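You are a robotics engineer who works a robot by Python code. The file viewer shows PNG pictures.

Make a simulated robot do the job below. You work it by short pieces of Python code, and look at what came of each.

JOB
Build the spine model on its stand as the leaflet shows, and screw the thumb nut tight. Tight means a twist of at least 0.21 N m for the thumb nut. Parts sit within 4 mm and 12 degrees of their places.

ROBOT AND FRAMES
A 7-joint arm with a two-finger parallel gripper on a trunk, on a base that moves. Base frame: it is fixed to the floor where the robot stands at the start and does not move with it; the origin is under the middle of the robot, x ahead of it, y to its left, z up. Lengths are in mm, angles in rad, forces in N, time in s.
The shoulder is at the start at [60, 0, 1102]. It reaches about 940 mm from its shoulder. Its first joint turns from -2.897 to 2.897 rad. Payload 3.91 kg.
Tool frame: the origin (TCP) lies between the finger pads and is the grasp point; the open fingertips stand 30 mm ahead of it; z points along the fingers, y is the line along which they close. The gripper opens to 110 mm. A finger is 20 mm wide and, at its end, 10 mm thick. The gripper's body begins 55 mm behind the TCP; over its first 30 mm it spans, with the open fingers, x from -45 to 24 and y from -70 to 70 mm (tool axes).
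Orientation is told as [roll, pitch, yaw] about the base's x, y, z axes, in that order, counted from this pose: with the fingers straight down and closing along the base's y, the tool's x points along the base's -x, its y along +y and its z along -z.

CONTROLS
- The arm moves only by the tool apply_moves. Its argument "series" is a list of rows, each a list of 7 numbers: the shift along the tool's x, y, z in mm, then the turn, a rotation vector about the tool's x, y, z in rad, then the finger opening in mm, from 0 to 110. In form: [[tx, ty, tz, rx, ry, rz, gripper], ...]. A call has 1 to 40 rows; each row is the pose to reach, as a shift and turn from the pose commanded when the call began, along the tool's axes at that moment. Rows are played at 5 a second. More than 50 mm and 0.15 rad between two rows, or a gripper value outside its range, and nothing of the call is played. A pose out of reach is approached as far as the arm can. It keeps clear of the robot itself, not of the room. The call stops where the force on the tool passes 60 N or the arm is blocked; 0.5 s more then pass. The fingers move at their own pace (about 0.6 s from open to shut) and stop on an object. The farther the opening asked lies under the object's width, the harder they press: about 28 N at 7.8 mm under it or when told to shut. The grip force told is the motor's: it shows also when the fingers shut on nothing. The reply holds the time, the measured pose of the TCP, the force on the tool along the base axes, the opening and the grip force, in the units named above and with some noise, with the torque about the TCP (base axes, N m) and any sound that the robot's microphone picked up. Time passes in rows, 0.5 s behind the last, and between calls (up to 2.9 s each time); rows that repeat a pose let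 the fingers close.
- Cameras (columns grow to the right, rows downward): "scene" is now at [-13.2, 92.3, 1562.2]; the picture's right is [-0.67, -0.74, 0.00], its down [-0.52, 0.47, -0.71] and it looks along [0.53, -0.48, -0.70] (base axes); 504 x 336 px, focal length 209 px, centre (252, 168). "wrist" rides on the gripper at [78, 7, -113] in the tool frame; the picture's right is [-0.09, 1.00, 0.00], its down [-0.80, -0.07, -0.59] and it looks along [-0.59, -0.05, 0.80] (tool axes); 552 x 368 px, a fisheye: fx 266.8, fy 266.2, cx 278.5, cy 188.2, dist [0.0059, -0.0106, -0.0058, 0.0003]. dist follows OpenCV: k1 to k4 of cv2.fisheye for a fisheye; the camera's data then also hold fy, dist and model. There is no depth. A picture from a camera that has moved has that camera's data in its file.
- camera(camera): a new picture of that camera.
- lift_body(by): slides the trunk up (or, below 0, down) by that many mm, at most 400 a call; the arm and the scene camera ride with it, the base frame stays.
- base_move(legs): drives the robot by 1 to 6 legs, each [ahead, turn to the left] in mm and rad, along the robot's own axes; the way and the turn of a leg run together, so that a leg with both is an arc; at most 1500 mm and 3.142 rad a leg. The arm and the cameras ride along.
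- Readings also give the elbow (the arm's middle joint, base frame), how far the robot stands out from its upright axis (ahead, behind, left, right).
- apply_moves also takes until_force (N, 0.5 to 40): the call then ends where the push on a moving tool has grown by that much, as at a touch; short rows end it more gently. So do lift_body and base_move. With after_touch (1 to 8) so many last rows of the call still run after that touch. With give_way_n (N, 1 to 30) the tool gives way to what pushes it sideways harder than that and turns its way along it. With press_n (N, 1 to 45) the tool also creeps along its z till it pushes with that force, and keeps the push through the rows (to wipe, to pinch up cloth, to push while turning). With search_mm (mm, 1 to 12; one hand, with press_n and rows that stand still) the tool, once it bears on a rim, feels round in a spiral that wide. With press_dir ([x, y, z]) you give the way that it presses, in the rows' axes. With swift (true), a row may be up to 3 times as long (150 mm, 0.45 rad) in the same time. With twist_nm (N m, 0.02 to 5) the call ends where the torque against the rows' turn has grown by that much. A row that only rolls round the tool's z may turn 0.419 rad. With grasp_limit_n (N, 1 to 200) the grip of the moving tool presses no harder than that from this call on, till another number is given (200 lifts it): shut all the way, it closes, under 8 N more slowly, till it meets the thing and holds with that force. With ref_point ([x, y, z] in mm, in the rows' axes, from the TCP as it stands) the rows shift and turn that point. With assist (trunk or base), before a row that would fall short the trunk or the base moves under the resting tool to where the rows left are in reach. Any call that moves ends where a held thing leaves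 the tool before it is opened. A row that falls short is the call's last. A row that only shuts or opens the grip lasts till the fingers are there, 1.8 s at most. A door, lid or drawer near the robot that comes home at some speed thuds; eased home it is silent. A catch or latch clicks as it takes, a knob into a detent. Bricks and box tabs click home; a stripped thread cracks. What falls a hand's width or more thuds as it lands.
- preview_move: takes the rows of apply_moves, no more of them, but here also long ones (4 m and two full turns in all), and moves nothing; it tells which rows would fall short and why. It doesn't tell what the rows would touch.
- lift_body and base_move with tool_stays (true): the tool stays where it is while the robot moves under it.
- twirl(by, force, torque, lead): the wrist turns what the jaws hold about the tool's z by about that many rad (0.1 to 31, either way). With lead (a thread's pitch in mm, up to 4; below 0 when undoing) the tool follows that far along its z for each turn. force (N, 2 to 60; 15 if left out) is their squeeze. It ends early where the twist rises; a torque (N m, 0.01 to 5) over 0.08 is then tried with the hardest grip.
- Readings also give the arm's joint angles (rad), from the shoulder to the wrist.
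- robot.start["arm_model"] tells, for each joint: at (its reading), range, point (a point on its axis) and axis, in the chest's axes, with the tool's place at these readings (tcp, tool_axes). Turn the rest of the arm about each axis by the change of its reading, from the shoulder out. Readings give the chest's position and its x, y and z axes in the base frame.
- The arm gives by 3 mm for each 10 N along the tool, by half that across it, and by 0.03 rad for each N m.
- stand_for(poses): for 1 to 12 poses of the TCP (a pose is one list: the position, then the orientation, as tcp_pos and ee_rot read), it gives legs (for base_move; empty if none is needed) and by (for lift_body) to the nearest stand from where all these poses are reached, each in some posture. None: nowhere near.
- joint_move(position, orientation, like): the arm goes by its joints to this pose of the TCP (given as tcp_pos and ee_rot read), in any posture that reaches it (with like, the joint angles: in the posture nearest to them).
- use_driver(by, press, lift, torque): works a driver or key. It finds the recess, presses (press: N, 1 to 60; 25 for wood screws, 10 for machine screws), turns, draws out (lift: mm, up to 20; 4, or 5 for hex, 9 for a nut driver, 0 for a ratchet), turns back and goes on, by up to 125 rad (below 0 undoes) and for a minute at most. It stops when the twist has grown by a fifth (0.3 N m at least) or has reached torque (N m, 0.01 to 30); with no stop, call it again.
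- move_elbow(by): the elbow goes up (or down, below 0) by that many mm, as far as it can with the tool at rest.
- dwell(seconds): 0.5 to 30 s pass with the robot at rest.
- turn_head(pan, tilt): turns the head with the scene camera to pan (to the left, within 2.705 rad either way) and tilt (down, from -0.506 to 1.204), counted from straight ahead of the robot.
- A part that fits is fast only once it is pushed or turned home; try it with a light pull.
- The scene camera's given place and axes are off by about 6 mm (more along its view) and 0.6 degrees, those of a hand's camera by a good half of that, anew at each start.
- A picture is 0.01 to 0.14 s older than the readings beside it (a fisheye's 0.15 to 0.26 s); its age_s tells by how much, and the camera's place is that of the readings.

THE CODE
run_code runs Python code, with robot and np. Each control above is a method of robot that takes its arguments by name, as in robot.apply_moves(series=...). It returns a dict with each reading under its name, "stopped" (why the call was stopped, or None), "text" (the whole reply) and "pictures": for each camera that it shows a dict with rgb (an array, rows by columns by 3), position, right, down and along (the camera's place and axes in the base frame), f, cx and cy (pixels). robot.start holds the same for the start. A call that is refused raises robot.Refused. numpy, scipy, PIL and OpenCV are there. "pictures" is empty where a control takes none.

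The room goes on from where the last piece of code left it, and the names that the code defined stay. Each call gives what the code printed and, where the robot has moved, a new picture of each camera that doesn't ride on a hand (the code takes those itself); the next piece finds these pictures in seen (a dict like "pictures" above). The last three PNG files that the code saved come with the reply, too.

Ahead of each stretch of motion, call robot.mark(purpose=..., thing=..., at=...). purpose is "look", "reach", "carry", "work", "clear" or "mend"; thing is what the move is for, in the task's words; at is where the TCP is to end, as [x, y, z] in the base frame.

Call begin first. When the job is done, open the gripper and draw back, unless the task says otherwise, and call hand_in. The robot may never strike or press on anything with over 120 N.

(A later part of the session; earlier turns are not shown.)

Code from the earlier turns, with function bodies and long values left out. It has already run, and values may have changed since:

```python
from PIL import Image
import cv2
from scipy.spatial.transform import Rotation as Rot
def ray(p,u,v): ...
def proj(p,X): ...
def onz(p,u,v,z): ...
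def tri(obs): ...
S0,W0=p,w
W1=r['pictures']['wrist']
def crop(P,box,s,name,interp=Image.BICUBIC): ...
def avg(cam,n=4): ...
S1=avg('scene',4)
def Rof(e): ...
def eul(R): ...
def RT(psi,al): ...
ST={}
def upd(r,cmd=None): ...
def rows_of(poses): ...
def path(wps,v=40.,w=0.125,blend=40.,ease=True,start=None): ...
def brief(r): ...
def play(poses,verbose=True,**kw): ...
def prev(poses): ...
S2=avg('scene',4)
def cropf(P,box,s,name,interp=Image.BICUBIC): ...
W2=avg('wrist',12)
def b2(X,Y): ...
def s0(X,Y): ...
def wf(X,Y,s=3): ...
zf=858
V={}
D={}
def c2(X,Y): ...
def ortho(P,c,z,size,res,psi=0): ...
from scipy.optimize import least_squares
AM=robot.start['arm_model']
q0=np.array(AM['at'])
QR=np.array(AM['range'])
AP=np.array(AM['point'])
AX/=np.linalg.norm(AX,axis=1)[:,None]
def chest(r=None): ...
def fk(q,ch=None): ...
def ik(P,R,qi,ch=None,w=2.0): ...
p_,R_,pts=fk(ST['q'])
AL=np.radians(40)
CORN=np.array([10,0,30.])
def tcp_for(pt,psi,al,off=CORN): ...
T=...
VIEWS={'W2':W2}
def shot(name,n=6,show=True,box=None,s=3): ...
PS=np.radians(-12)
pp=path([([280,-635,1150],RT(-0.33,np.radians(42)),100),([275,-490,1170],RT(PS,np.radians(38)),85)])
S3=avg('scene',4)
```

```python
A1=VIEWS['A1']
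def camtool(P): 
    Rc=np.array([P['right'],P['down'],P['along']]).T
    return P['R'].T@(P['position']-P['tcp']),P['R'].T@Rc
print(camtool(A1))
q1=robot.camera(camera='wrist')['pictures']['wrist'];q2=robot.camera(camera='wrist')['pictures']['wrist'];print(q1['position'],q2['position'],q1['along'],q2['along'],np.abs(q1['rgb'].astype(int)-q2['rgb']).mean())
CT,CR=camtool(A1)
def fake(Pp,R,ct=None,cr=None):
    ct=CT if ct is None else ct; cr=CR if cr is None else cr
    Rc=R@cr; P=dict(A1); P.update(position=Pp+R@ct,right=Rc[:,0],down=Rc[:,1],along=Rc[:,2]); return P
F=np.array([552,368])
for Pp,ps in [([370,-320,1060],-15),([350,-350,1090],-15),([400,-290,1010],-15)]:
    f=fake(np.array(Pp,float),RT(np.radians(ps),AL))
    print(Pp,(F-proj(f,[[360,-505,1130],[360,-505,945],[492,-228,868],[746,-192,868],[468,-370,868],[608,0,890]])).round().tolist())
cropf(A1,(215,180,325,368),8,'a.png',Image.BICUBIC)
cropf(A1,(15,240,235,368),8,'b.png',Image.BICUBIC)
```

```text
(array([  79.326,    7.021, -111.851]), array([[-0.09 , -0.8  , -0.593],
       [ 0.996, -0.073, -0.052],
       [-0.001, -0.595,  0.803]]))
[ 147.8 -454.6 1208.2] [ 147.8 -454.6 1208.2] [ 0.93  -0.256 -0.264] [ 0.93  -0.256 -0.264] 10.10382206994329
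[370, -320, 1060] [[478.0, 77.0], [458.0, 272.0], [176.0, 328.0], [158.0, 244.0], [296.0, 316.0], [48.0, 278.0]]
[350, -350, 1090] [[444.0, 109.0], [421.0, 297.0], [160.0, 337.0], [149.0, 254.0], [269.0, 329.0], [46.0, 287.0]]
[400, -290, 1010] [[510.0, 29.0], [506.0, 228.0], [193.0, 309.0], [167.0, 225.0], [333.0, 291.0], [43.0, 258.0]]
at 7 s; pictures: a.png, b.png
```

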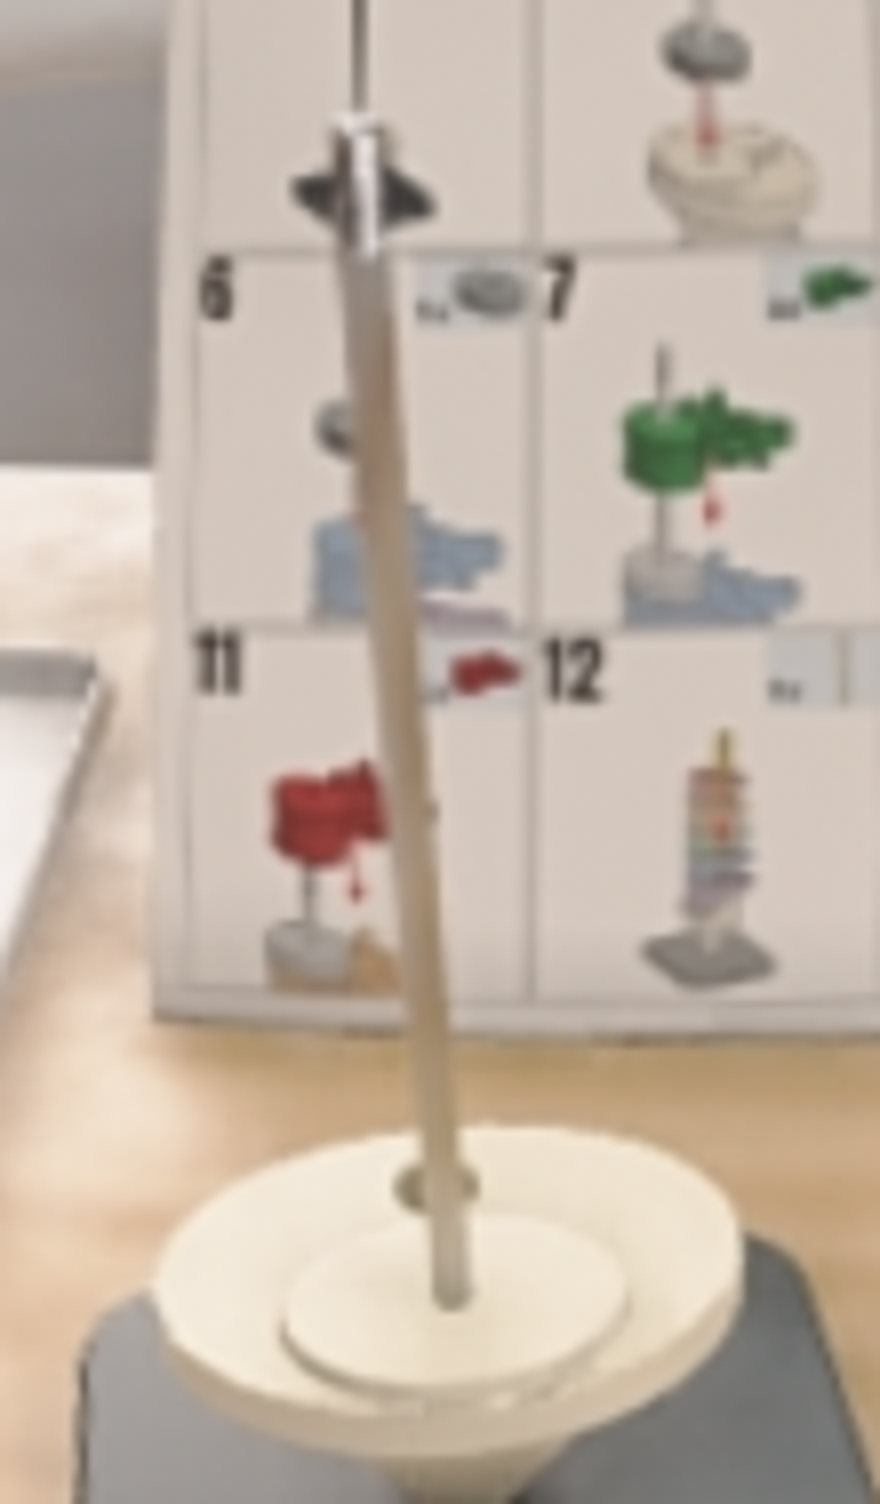

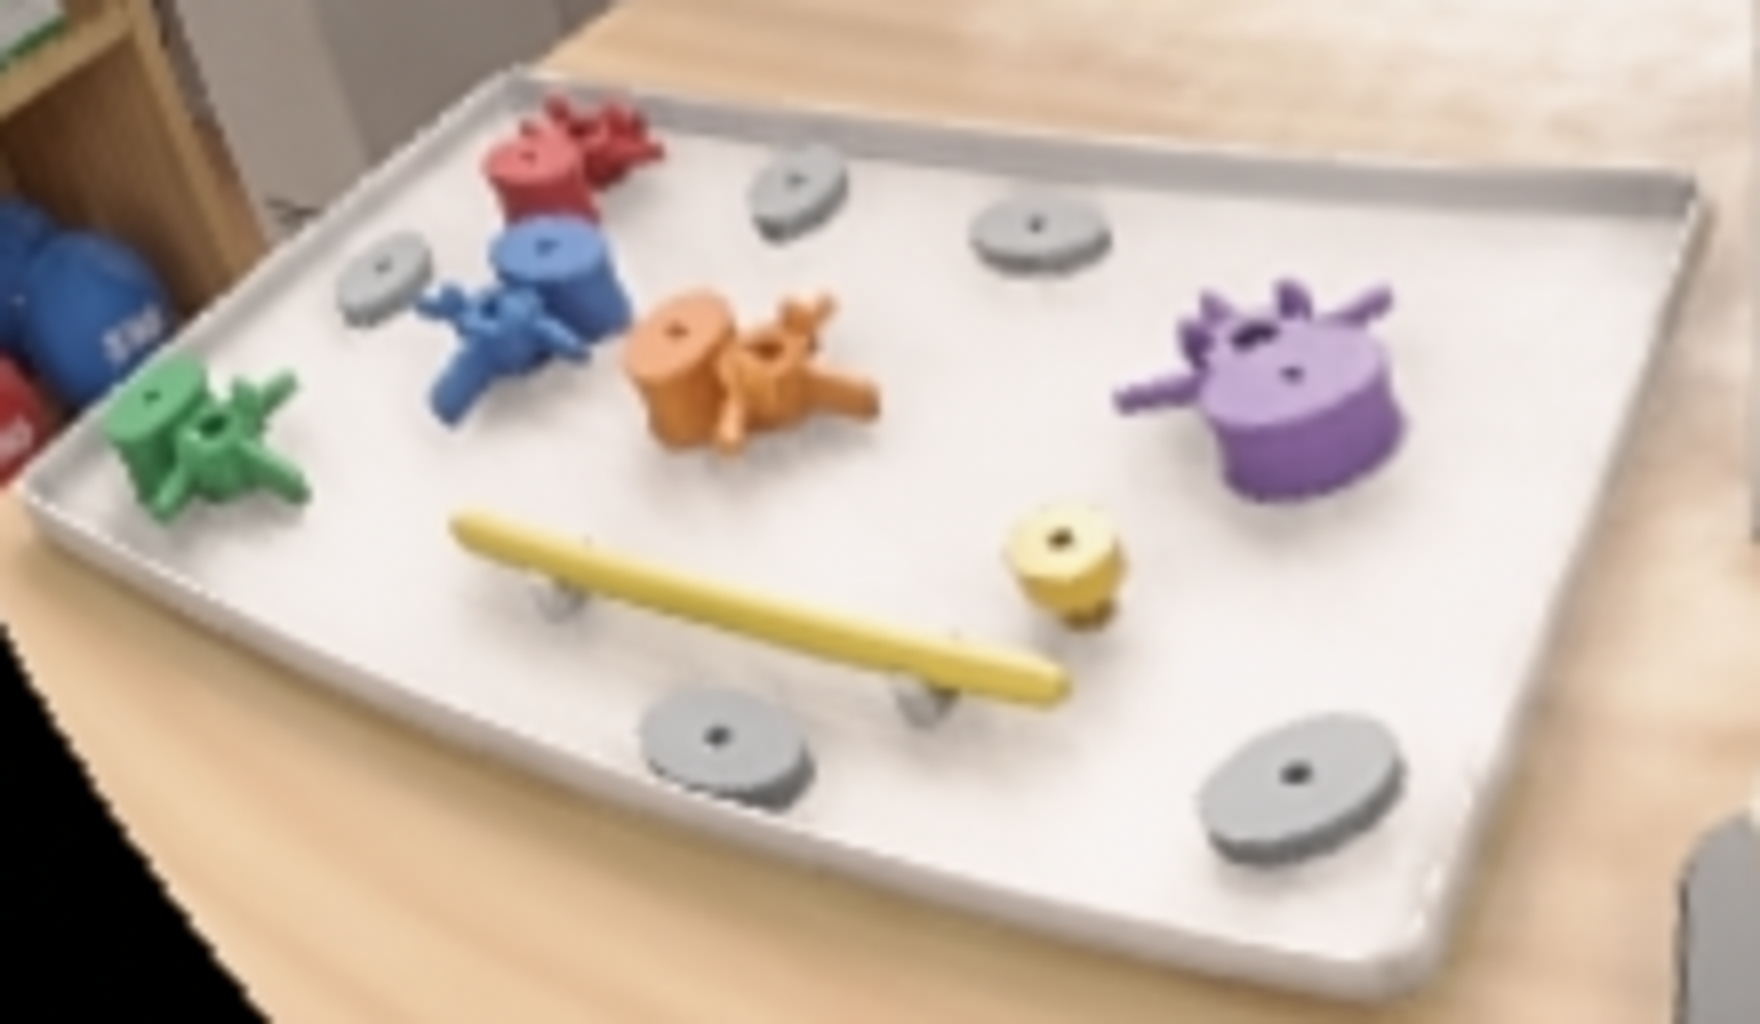

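```python
pp=path([([285,-400,1140],RT(np.radians(-13),np.radians(39)),75),([385,-290,1040],RT(np.radians(-14),AL),64)])
prev(pp); r=play(pp)
shot('A2',8)
cropf(VIEWS['A2'],(20,200,350,368),5,'b.png',Image.BICUBIC)
```

```text
would fall short: row 8, 9 (row 8: joint 4 at its end (1 is at the shoulder); short by 16.0 mm and 0.0 rad; the last pose is in reach with the trunk moved by -50.0 mm; with assist the robot looks for a place from which the rows are in reach)
clock: 8.8
tcp_pos: [370.1, -306.4, 1056.7]
ee_rot: [0.003, -0.694, -0.242]
contact_force: [-0.5, -0.4, 0.5]
moment: [-0.02, 0.03, 0.0]
finger_gap: 64.1
grasp_force: 0.5
joint angles: [1.08, -0.014, 0.309, 2.56, 1.363, 0.55, -2.11]
elbow: [150.0, -66.9, 1480.1]
out of reach, approached as far as the arm can: row 8 (row 8: joint 4 at its end (1 is at the shoulder); short by 15.0 mm and 0.0 rad)
joints allow a turn about the tool's z of: [5.061, -0.873]
trunk travel left (down, up): [-547.0, 63.0]
robot x, y, heading: [82.5, -13.7, -0.379]
stands out: [408.0, 257.0, 258.0, 258.0]
chest position: [83.1, -14.3, 1100.9]
chest axes: [[0.928, -0.3726, 0.0], [0.3726, 0.928, 0.0], [0.0, 0.0, 1.0]]
head pan, tilt: [-0.738, 0.782]
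at 9 s; pictures: scene, w_A2.png, b.png
```

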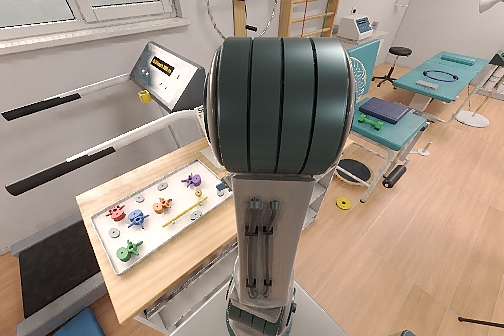

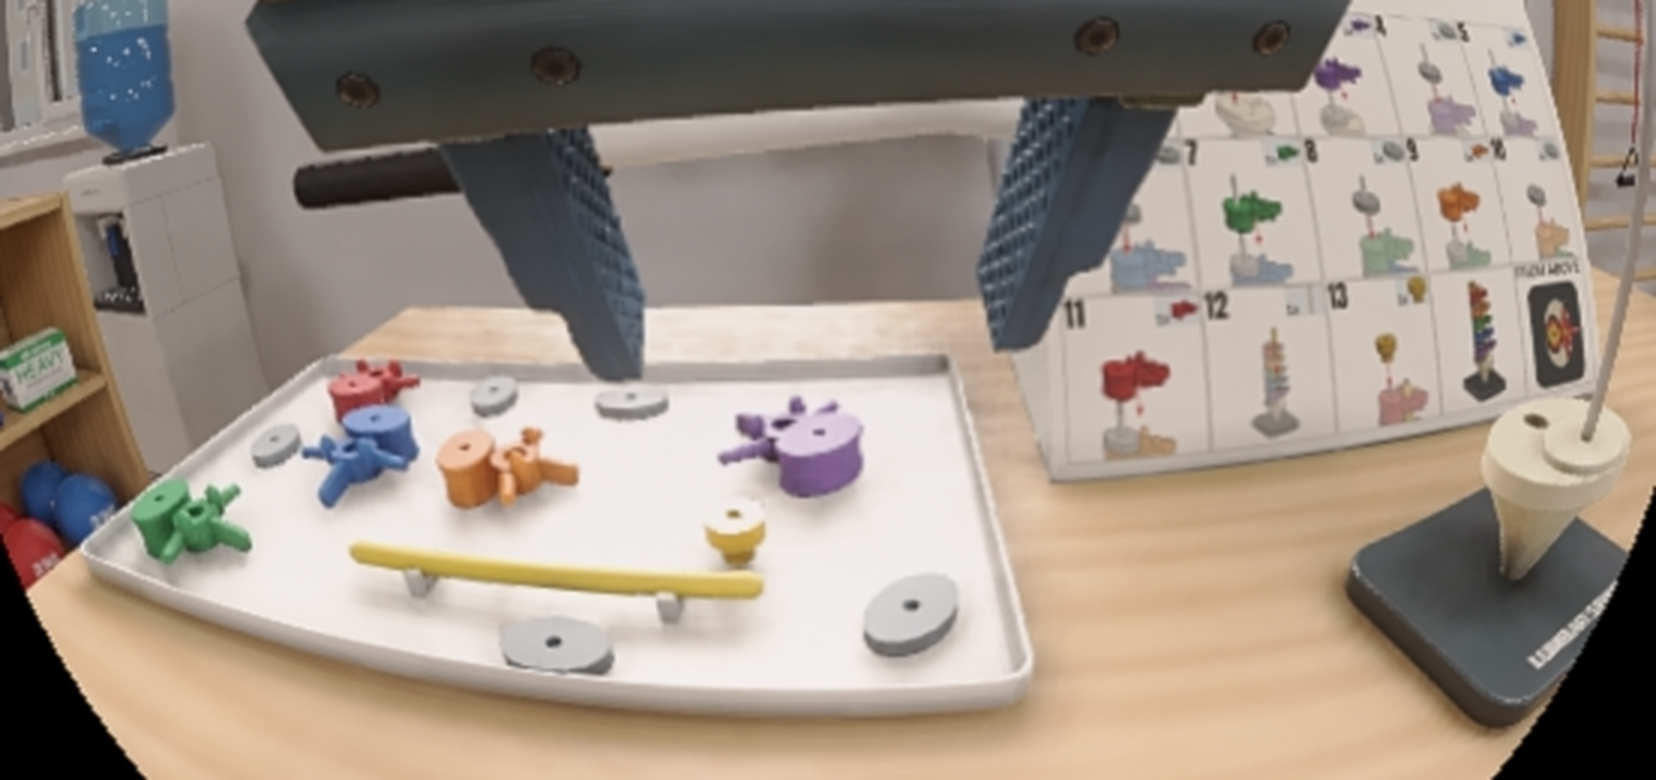

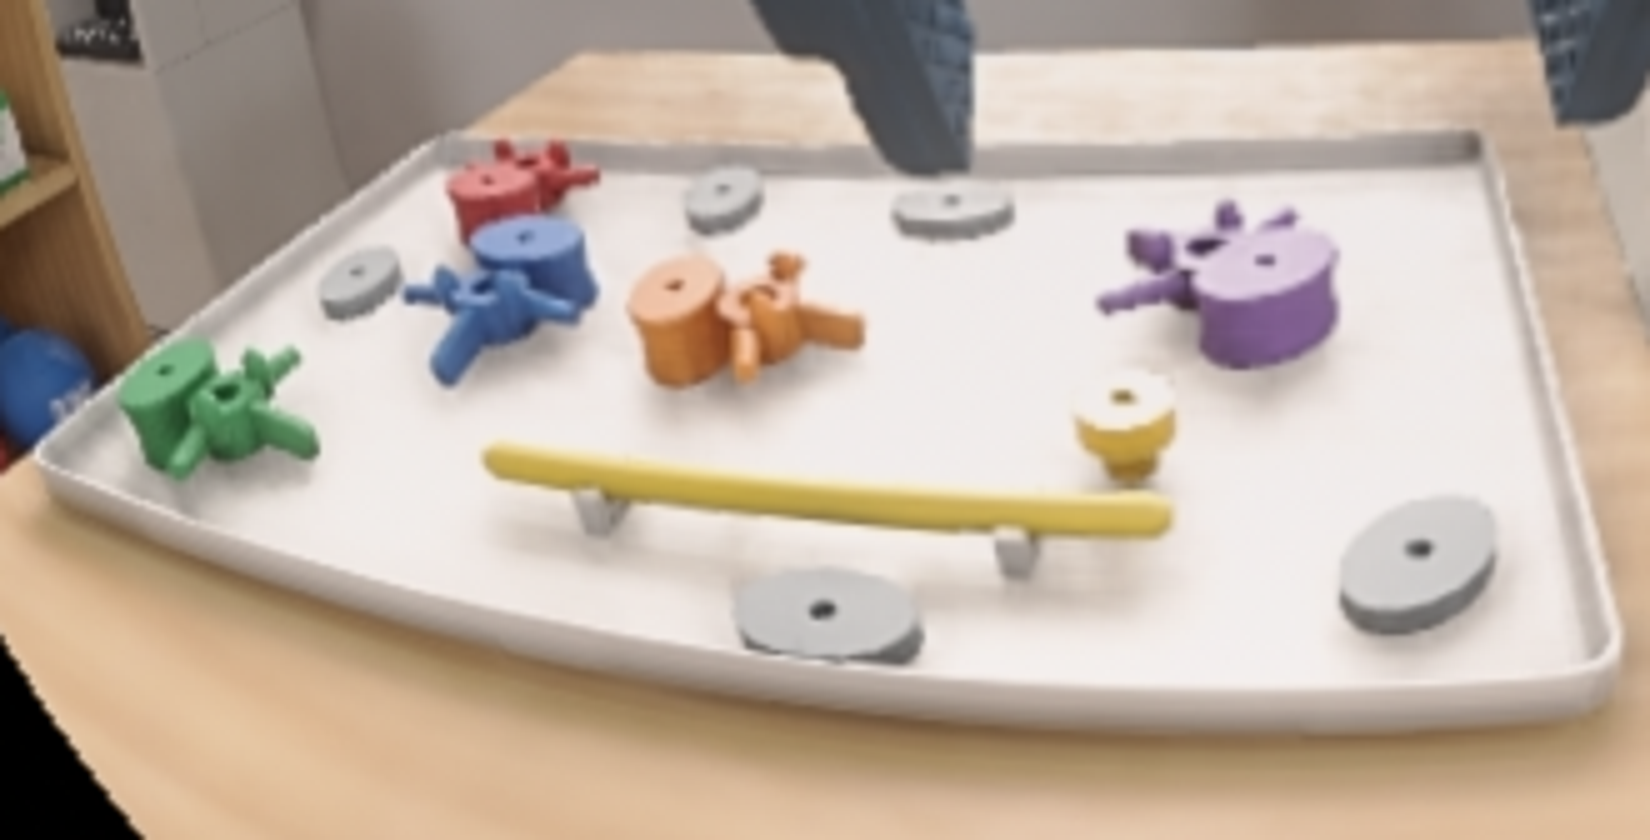

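```python
def play(poses,verbose=True,check=True,**kw):
    for i in range(0,len(poses),40):
        ch=poses[i:i+40]
        if check:
            t=robot.preview_move(series=rows_of(ch))['text']
            if 'every row is in reach' not in t: raise RuntimeError('not played: '+t)
        r=robot.apply_moves(series=rows_of(ch),**kw)
        ST['g']=ch[-1][2]
        if r['stopped'] or 'out of reach' in r['text'] or any(k in kw for k in('press_n','give_way_n','search_mm')):
            upd(r); print(r['text']); return r
        upd(r,ch[-1])
    if verbose: brief(r)
    ex=[l for l in r['text'].split('\n') if any(s in l.lower() for s in('sound','heard','thud','click','slip','left the'))]
    if ex: print(ex)
    return r
print(ST['r']['stopped'],ST['cp'],ST['p'])
A2=VIEWS['A2']
W2['tcp']=np.array([369.5,-659.8,1111.5]);W2['R']=Rof([0.005,-0.785,-0.403]);W2['gap']=109.9
W1['tcp']=np.array([54.3,-450.8,1136.0]);W1['R']=Rof([0.002,0,-0.38]);W0['tcp']=np.array([135.3,-414,1135.1]);W0['R']=Rof([0,0,0.001])
cs=[camtool(P) for P in (W0,W1,W2,A1,A2)]
for c in cs: print(c[0],Rot.from_matrix(c[1]).as_rotvec())
CT=np.mean([c[0] for c in cs],0);CR=Rot.from_matrix([c[1] for c in cs]).mean().as_matrix();print(CT,CR)
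def PX(P,X): return np.array([551.5,367.5])-proj(P,X)   # turned picture, edge coordinates
def RY(P,x,y): return ray(P,551.5-x,367.5-y)
from PIL import ImageDraw
def view(P,box,s,name,pts=(),lines=()):
    x0,y0,x1,y1=box
    im=Image.fromarray(P['rgb'][::-1,::-1][y0:y1,x0:x1]).resize(((x1-x0)*s,(y1-y0)*s),Image.BICUBIC);d=ImageDraw.Draw(im)
    for q in pts:
        x,y=(q[0]-x0)*s,(q[1]-y0)*s; d.line([x-5,y,x+5,y],fill='red');d.line([x,y-5,x,y+5],fill='red')
    for L in lines: d.line([((a-x0)*s,(b-y0)*s) for a,b in L],fill='red')
    if name: im.save(name)
    return im
T0=fake(np.zeros(3),np.eye(3))
g=64.1/2
pts=PX(T0,[[sx*10,sy*g,z] for sx in(-1,1) for sy in (-1,1) for z in(30,0,-30)]+[[10,sy*(g+10),30] for sy in(-1,1)])
view(A2,(135,130,405,245),6,'a.png',pts)
```

```text
None [ 385. -290. 1040.] [ 370.1 -306.4 1056.7]
[  80.293    6.58  -112.4  ] [-0.482 -0.526  1.599]
[  79.047    6.985 -111.186] [-0.479 -0.528  1.597]
[  80.564    6.719 -112.84 ] [-0.483 -0.527  1.597]
[  79.326    7.021 -111.851] [-0.483 -0.527  1.599]
[  78.184    6.519 -110.829] [-0.482 -0.528  1.597]
[  79.483    6.765 -111.821] [[-0.089 -0.801 -0.593]
 [ 0.996 -0.071 -0.053]
 [ 0.    -0.595  0.804]]
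at 9 s; pictures: a.png
```

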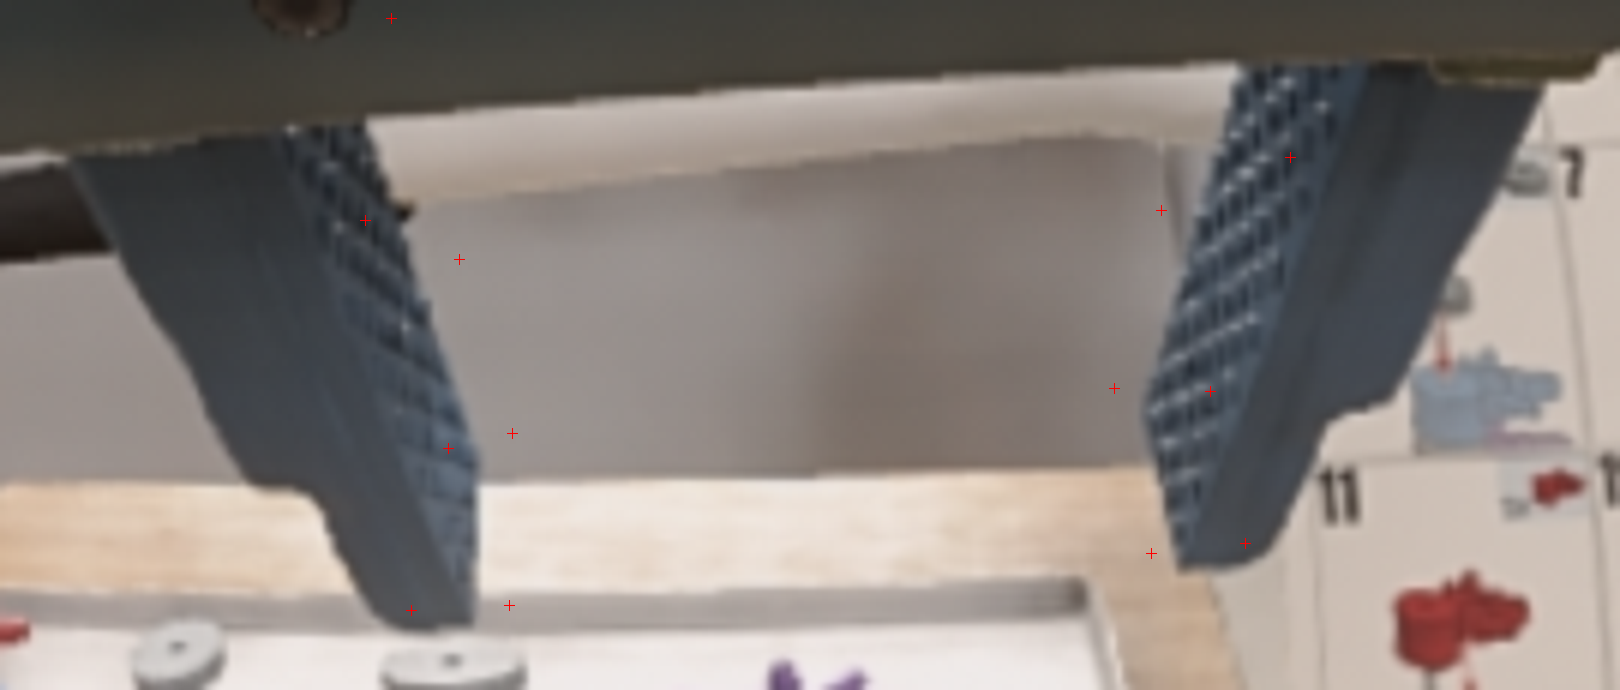

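```python
upd(ST['r'])
B=avg('wrist',8); print(B['position'],A2['position'],np.abs(B['rgb'].astype(int)-A2['rgb']).mean())
ims=[]
for P,(xl,xr) in ((W2,(180,364)),(A1,(197,349)),(B,(214,332))):
    row=[view(P,(x-25,185,x+25,245),10,None) for x in (xl,xr)]
    ims.append(np.vstack([np.array(i) for i in row]))
Image.fromarray(np.hstack(ims)).save('a.png')
```

```text
[ 244.4 -269.  1091.9] [ 244.4 -269.  1091.9] 0.6867205550304558
at 9 s; pictures: a.png
```

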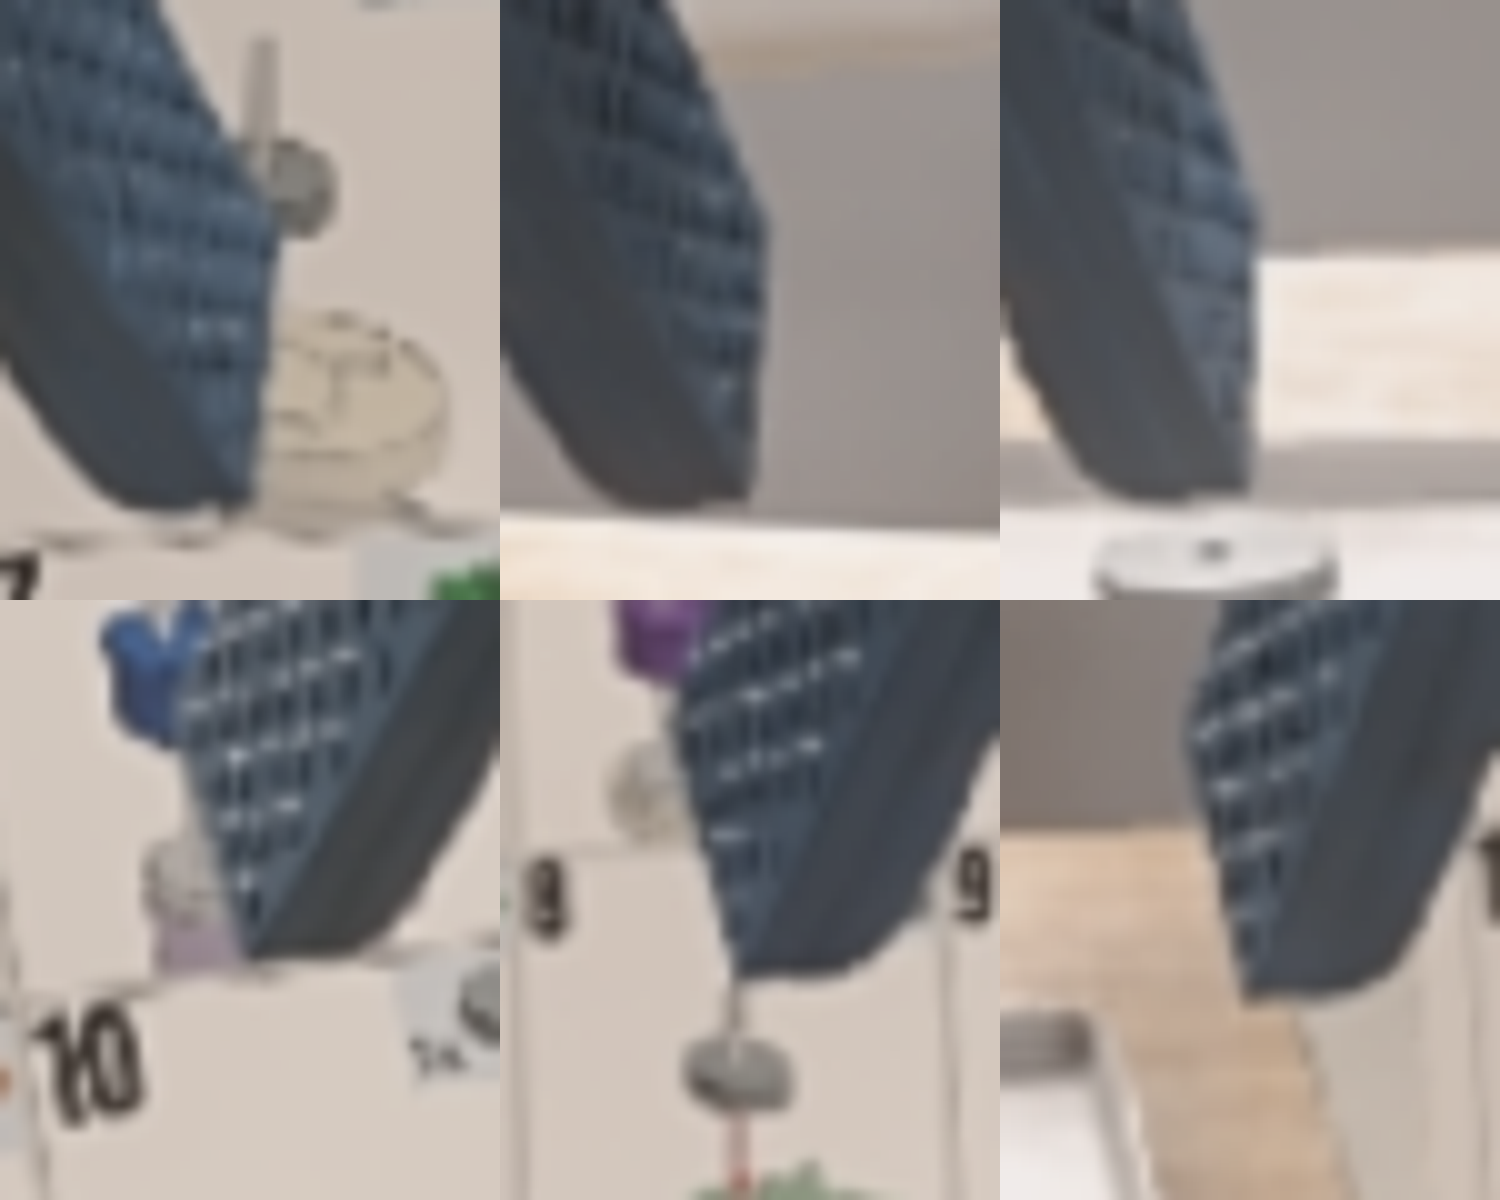

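```python
A2['rgb']=((A2['rgb'].astype(float)+B['rgb'])/2).round().astype(np.uint8)
def flip(P): return P['rgb'][::-1,::-1].astype(float)
def dark(P,x,y,rx=3.0,ry=None,it=4,ch=None):
    ry=ry or rx
    G=flip(P); G=G.mean(2) if ch is None else G@np.array(ch)
    for _ in range(it):
        xs=np.arange(-rx*1.5,rx*1.5+.01,.25);ys=np.arange(-ry*1.5,ry*1.5+.01,.25);X,Y=np.meshgrid(xs,ys)
        I=cv2.remap(G.astype(np.float32),(X+x-.5).astype(np.float32),(Y+y-.5).astype(np.float32),cv2.INTER_LINEAR)
        rr=np.hypot(X/rx,Y/ry); bg=np.median(I[(rr>.9)&(rr<1.2)])
        d=bg-I; d[rr>1]=0; w=np.clip(d-0.25*d.max(),0,None); w=np.minimum(w,0.4*d.max())
        x+=(w*X).sum()/w.sum();y+=(w*Y).sum()/w.sum()
    return np.array([x,y])
OBS={}
def add(n,v,x,y,rx=3,ry=None):
    q=dark(VIEWS[v],x,y,rx,ry) if rx else np.array([x,y],float); OBS.setdefault(n,{})[v]=q; return q
for n,(X,Y) in dict(D1=(1296,773),D2=(718,736),D3=(1036,224),D4=(796,181),D5=(384,266),purple=(1292,373),blue=(546,246),orange=(679,331),green=(153,397),red=(531,156),nut=(1061,539)).items():
    add(n,'A1',15+X/8,240+Y/8,3.5 if n in('D1','D2','nut') else 2.6,3 if n in('D1','D2','nut') else 2)
for n,(X,Y) in dict(D1=(1419,548),D2=(822,609),D3=(951,201),D4=(724,191),D5=(360,272),purple=(1266,260),blue=(526,238),orange=(676,285),green=(165,370),red=(488,181),nut=(1123,397)).items():
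    add(n,'A2',20+X/5,200+Y/5,4.5 if n in('D1','D2','nut') else 3,3.5 if n in('D1','D2','nut') else 2)
add('purple','W2',138/3,1001/3);add('D3','W2',88/3,925/3,2.6,2)
add('sachole','A2',1537/3,108+421/3,0);add('sachole','A1',215+437/8,180+1186/8,0)
add('rodbase','A2',1588/3,108+438/3,0);add('rodbase','A1',215+451/8,180+1296/8,0)
def triR(rs):
    A=np.zeros((3,3));b=np.zeros(3)
    for o,d in rs:
        M=np.eye(3)-np.outer(d,d);A+=M;b+=M@o
    X=np.linalg.solve(A,b); return X,np.array([np.linalg.norm(np.cross(X-o,d)) for o,d in rs])
PT={}
for n,o in OBS.items():
    PT[n],e=triR([RY(VIEWS[v],*q) for v,q in o.items()]); print(n,PT[n],e)
view(A2,(440,150,552,360),7,'a.png',[OBS[n]['A2'] for n in('sachole','rodbase')])
view(A2,(20,200,350,345),5,'b.png',[OBS[n]['A2'] for n in OBS])
```

```text
D1 [ 468.423 -365.255  871.883] [0.247 0.247]
D2 [ 490.454 -225.531  872.272] [0.125 0.125]
D3 [ 705.757 -278.712  872.223] [0.308 0.195 0.236]
D4 [ 744.594 -187.724  873.553] [0.276 0.276]
D5 [711.481 -33.573 870.578] [0.062 0.062]
purple [ 590.954 -367.225  888.775] [0.142 0.085 0.06 ]
blue [ 686.964 -118.704  889.493] [0.13 0.13]
orange [ 636.675 -181.98   888.959] [0.181 0.181]
green [602.662   1.589 891.925] [0.227 0.227]
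red [746.818 -88.821 889.074] [0.296 0.296]
nut [ 539.086 -310.861  885.635] [0.022 0.022]
sachole [ 320.692 -491.58   998.444] [12.633 12.633]
rodbase [ 301.011 -487.461 1001.297] [11.962 11.962]
at 9 s; pictures: a.png, b.png
```

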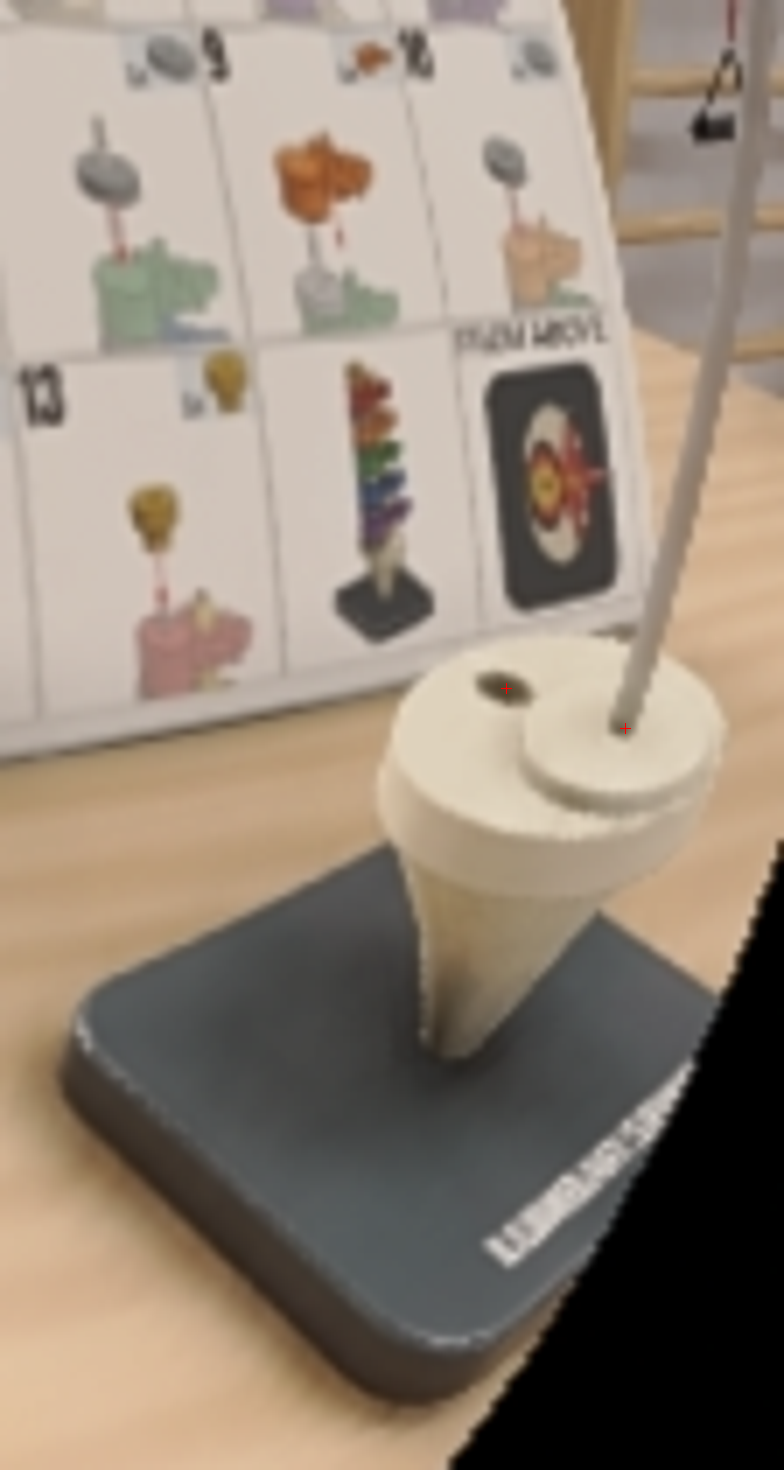

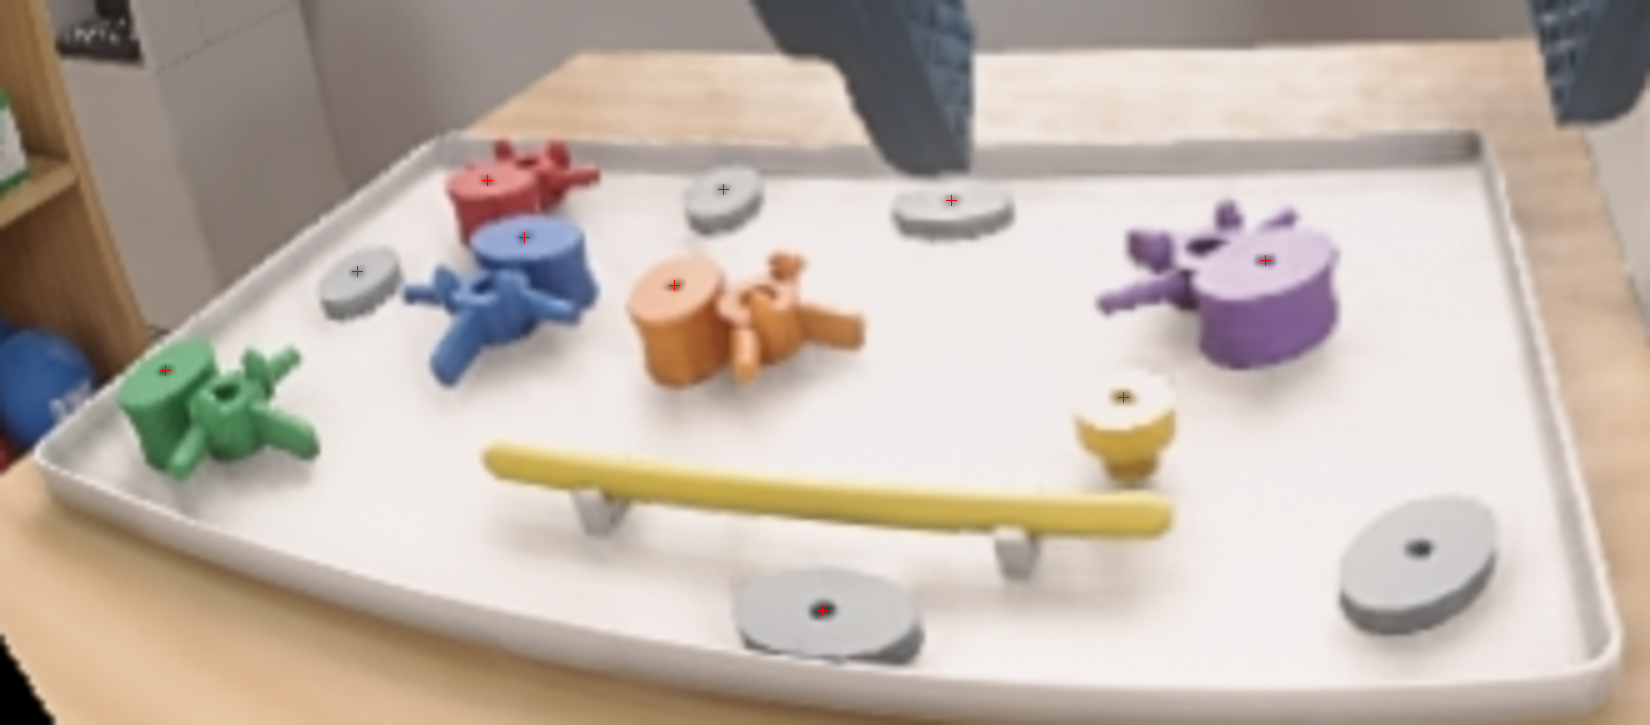

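```python
rs=ray(S2,*c2(456,722))
for v in('A1','A2'):
    r_=RY(VIEWS[v],*OBS['rodbase'][v]); print(v,triR([rs,r_]),r_)
def onzf(P,x,y,z):
    o,d=RY(P,x,y); return o+d*(z-o[2])/d[2]
for z in(930,945): print(z,onzf(A1,*OBS['rodbase']['A1'],z),onzf(A2,*OBS['rodbase']['A2'],z))
print('plate A2',onzf(A2,440+75/7,150+1025/7,872),onzf(A2,440+445/7,150+1340/7,872))
print('leaflet corner',triR([RY(A1,703/3,108+598/3),RY(A2,1052/3,108+481/3)]),triR([RY(A1,1348/3,108+563/3),RY(W2,1253/3,1040/3)]))
print('nut in leaflet',triR([RY(A1,1278/3,108+508/3),RY(A2,440+545/7,150+487/7),RY(W2,210+1360/8,230+765/8)]))
S4=avg('scene',4); crop(S4,(170,100,290,230),10,'s.png')
```

```text
A1 (array([ 357.015, -498.693,  950.187]), array([0.777, 0.777])) (array([ 147.8, -454.6, 1208.2]), array([ 0.626, -0.132, -0.769]))
A2 (array([ 297.778, -414.434, 1033.112]), array([22.608, 22.608])) (array([ 244.4, -269. , 1091.9]), array([ 0.196, -0.893, -0.405]))
930 [ 374.388 -502.539  930.   ] [ 322.725 -626.553  930.   ]
945 [ 362.171 -499.954  945.   ] [ 315.469 -593.425  945.   ]
plate A2 [ 388.427 -538.207  872.   ] [ 284.622 -525.241  872.   ]
leaflet corner (array([ 533.963, -472.147,  861.678]), array([0.086, 0.086])) (array([ 375.388, -861.041,  861.209]), array([0.547, 0.547]))
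nut in leaflet (array([ 416.214, -817.876,  901.628]), array([0.82 , 1.052, 1.31 ]))
at 9 s; pictures: s.png
```

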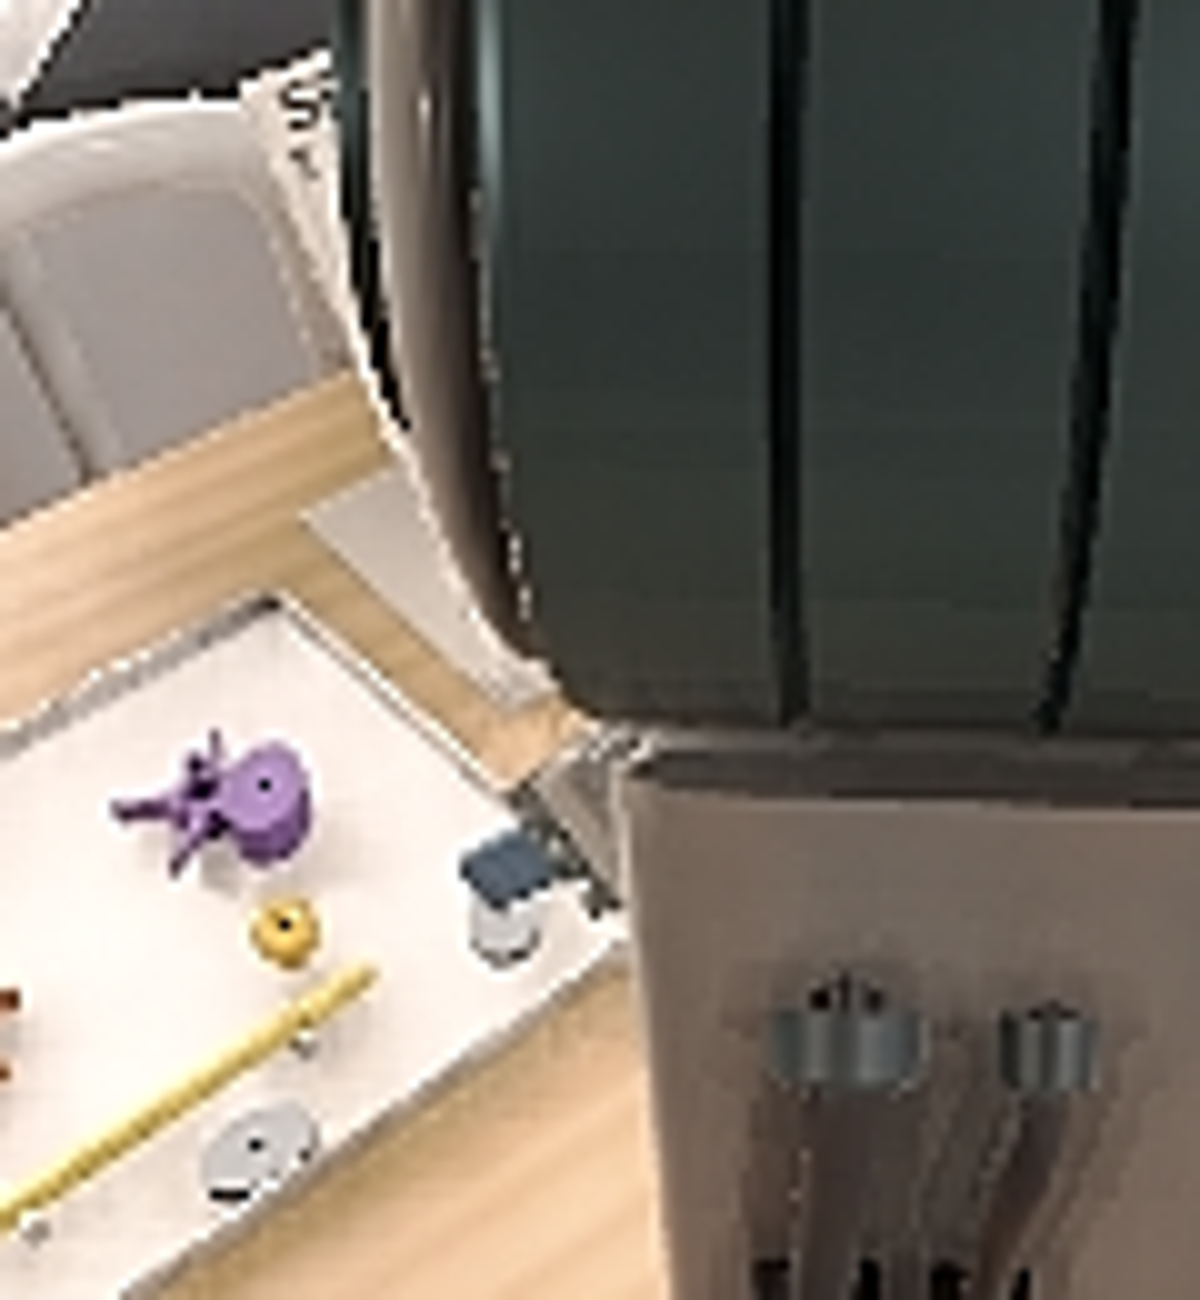

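```python
def orthoW(P,c,z,size,res,psi=0):
    n0,n1=int(size[0]/res),int(size[1]/res)
    a=(np.arange(n0)-n0/2+.5)*res;b=(np.arange(n1)-n1/2+.5)*res
    A,B_=np.meshgrid(a,b)
    fw=np.array([np.cos(psi),np.sin(psi)]);rt=np.array([np.sin(psi),-np.cos(psi)])
    X=np.stack([c[0]+A*rt[0]-B_*fw[0],c[1]+A*rt[1]-B_*fw[1],np.full(A.shape,z,float)],-1)
    uv=proj(P,X.reshape(-1,3)).reshape(n1,n0,2).astype(np.float32)
    return cv2.remap(P['rgb'],uv[...,0],uv[...,1],cv2.INTER_CUBIC)
def samp(P,X):
    uv=proj(P,X.reshape(-1,3)).astype(np.float32)
    return cv2.remap(P['rgb'].astype(np.float32),uv[None,:,0],uv[None,:,1],cv2.INTER_CUBIC)[0].reshape(X.shape)
def ell(c,z,psi,a,b,n=72):
    t=np.arange(n)*2*np.pi/n
    fw=np.array([np.cos(psi),np.sin(psi),0]);lt=np.array([-np.sin(psi),np.cos(psi),0])
    X=np.array([c[0],c[1],z])+np.outer(b*np.cos(t),fw)+np.outer(a*np.sin(t),lt)
    N=np.outer(a*np.cos(t),fw)+np.outer(b*np.sin(t),lt);N/=np.linalg.norm(N,axis=1)[:,None]
    return X,N
from scipy.optimize import minimize
def escore(Ps,c,z,psi,a,b,d=0.7):
    X,N=ell(c,z,psi,a,b); s=0
    for P in Ps:
        e=np.linalg.norm(samp(P,X+N*d)-samp(P,X-N*d),axis=1); s+=np.sqrt(e).mean()
    return s
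EL={}
tiles=[]
for n in ['D1','D2','D3','D4','D5','purple','blue','green','orange','red']:
    z=872.2 if n[0]=='D' else 889.2
    best=None
    cs_=[onzf(P,*OBS[n][v],z) for v,P in (('A1',A1),('A2',A2))]
    def sc(x): return -sum(escore([P],c+np.r_[x[3:5],0],z,x[0]/20,x[1],x[2]) for P,c in zip((A1,A2),cs_))
    c0=min(([ps*20,a,b,0,0] for ps in np.arange(0,np.pi,0.12) for a,b in((23,15.5),(21,14.5),(25,17))),key=sc)
    o=minimize(sc,c0,method='Nelder-Mead',options=dict(initial_simplex=np.vstack([c0,np.array(c0)+np.eye(5)*.8]),xatol=.02,fatol=1e-3))
    EL[n]=o.x; print(n,'psi',np.degrees(o.x[0]/20).round(1),o.x[1:])
    col=[]
    for P,c in zip((A1,A2),cs_):
        im=Image.fromarray(orthoW(P,c,z,(80,80),0.25,0));d=ImageDraw.Draw(im)
        X,_=ell(c+np.r_[o.x[3:5],0],z,o.x[0]/20,o.x[1],o.x[2],36)
        for q in X: x,y=160-(q[1]-c[1])*4,160-(q[0]-c[0])*4; d.ellipse([x-1,y-1,x+1,y+1],fill='red')
        col.append(np.array(im))
    tiles.append(np.vstack(col))
Image.fromarray(np.vstack([np.hstack(tiles[:5]),np.hstack(tiles[5:])])).save('a.png')
```

```text
D1 psi 29.6 [23.285 15.579 -0.561  0.073]
D2 psi 156.6 [23.606 15.146  0.128  0.357]
D3 psi 167.9 [24.289 16.36  -0.674 -0.153]
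D4 psi 84.5 [23.428 15.792 -1.683  0.775]
D5 psi 83.1 [23.49  16.59  -1.715 -0.441]
purple psi 28.5 [25.557 17.715 -0.572  0.717]
blue psi 154.4 [25.589 16.788 -0.647 -1.196]
green psi 70.8 [23.263 19.142  0.155  0.804]
orange psi 77.7 [22.73  15.224 -1.735  0.426]
red psi 157.8 [19.957 17.895 -1.339 -0.695]
at 9 s; pictures: a.png
```

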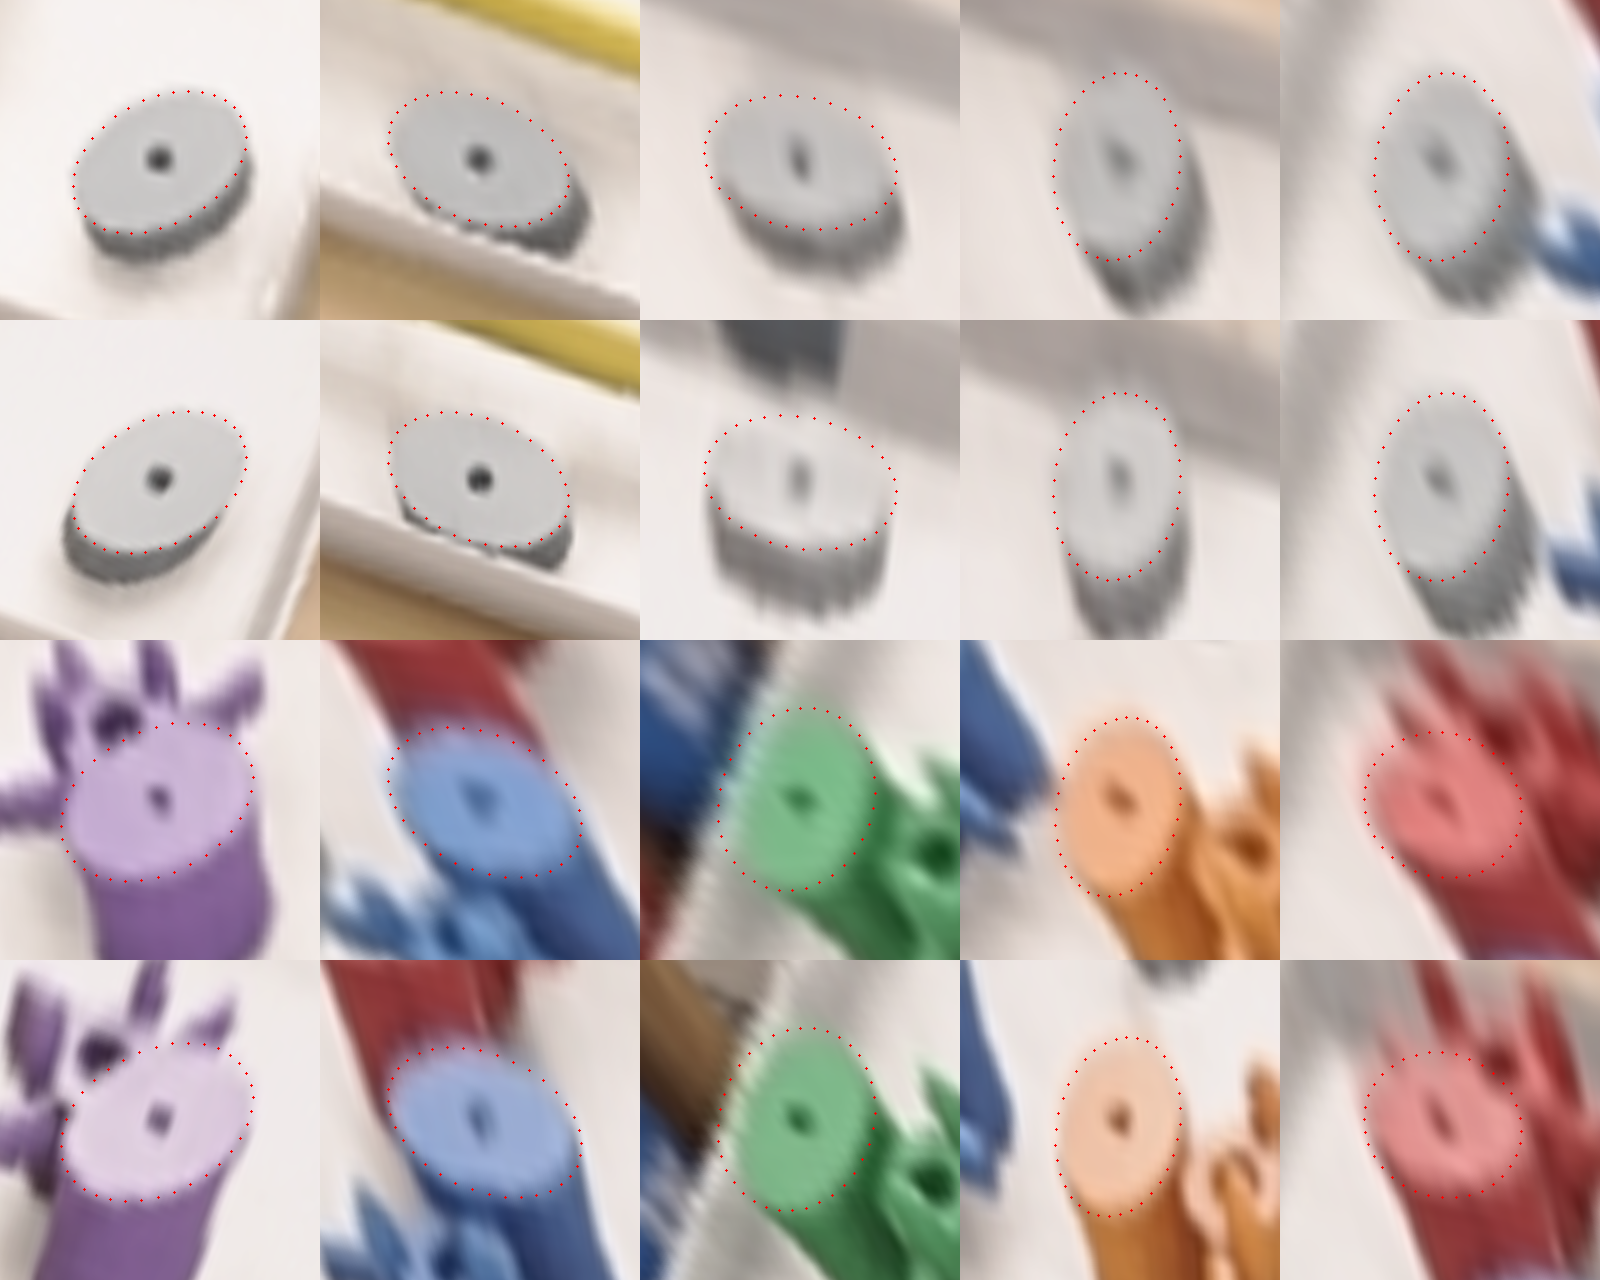

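```python
PN=np.radians(-21.8)
def grid(im,size,res,step=10):
    im=Image.fromarray(im);d=ImageDraw.Draw(im);W,H=im.size
    for k in range(-int(size[0]/2//step),int(size[0]/2//step)+1):
        for j in range(-int(size[1]/2//step),int(size[1]/2//step)+1):
            x,y=W/2+k*step/res,H/2+j*step/res; rr=2 if (k==0 or j==0) else 1; d.ellipse([x-rr,y-rr,x+rr,y+rr],fill='red')
    return np.array(im)
rows=[]
for z in(874,880):
    rows.append(np.hstack([grid(orthoW(P,PT['D1'],z,(150,150),0.2,PN),(150,150),0.2) for P in(A1,A2)]))
Image.fromarray(np.vstack(rows)).save('a.png')
```

```text
at 9 s; pictures: a.png
```

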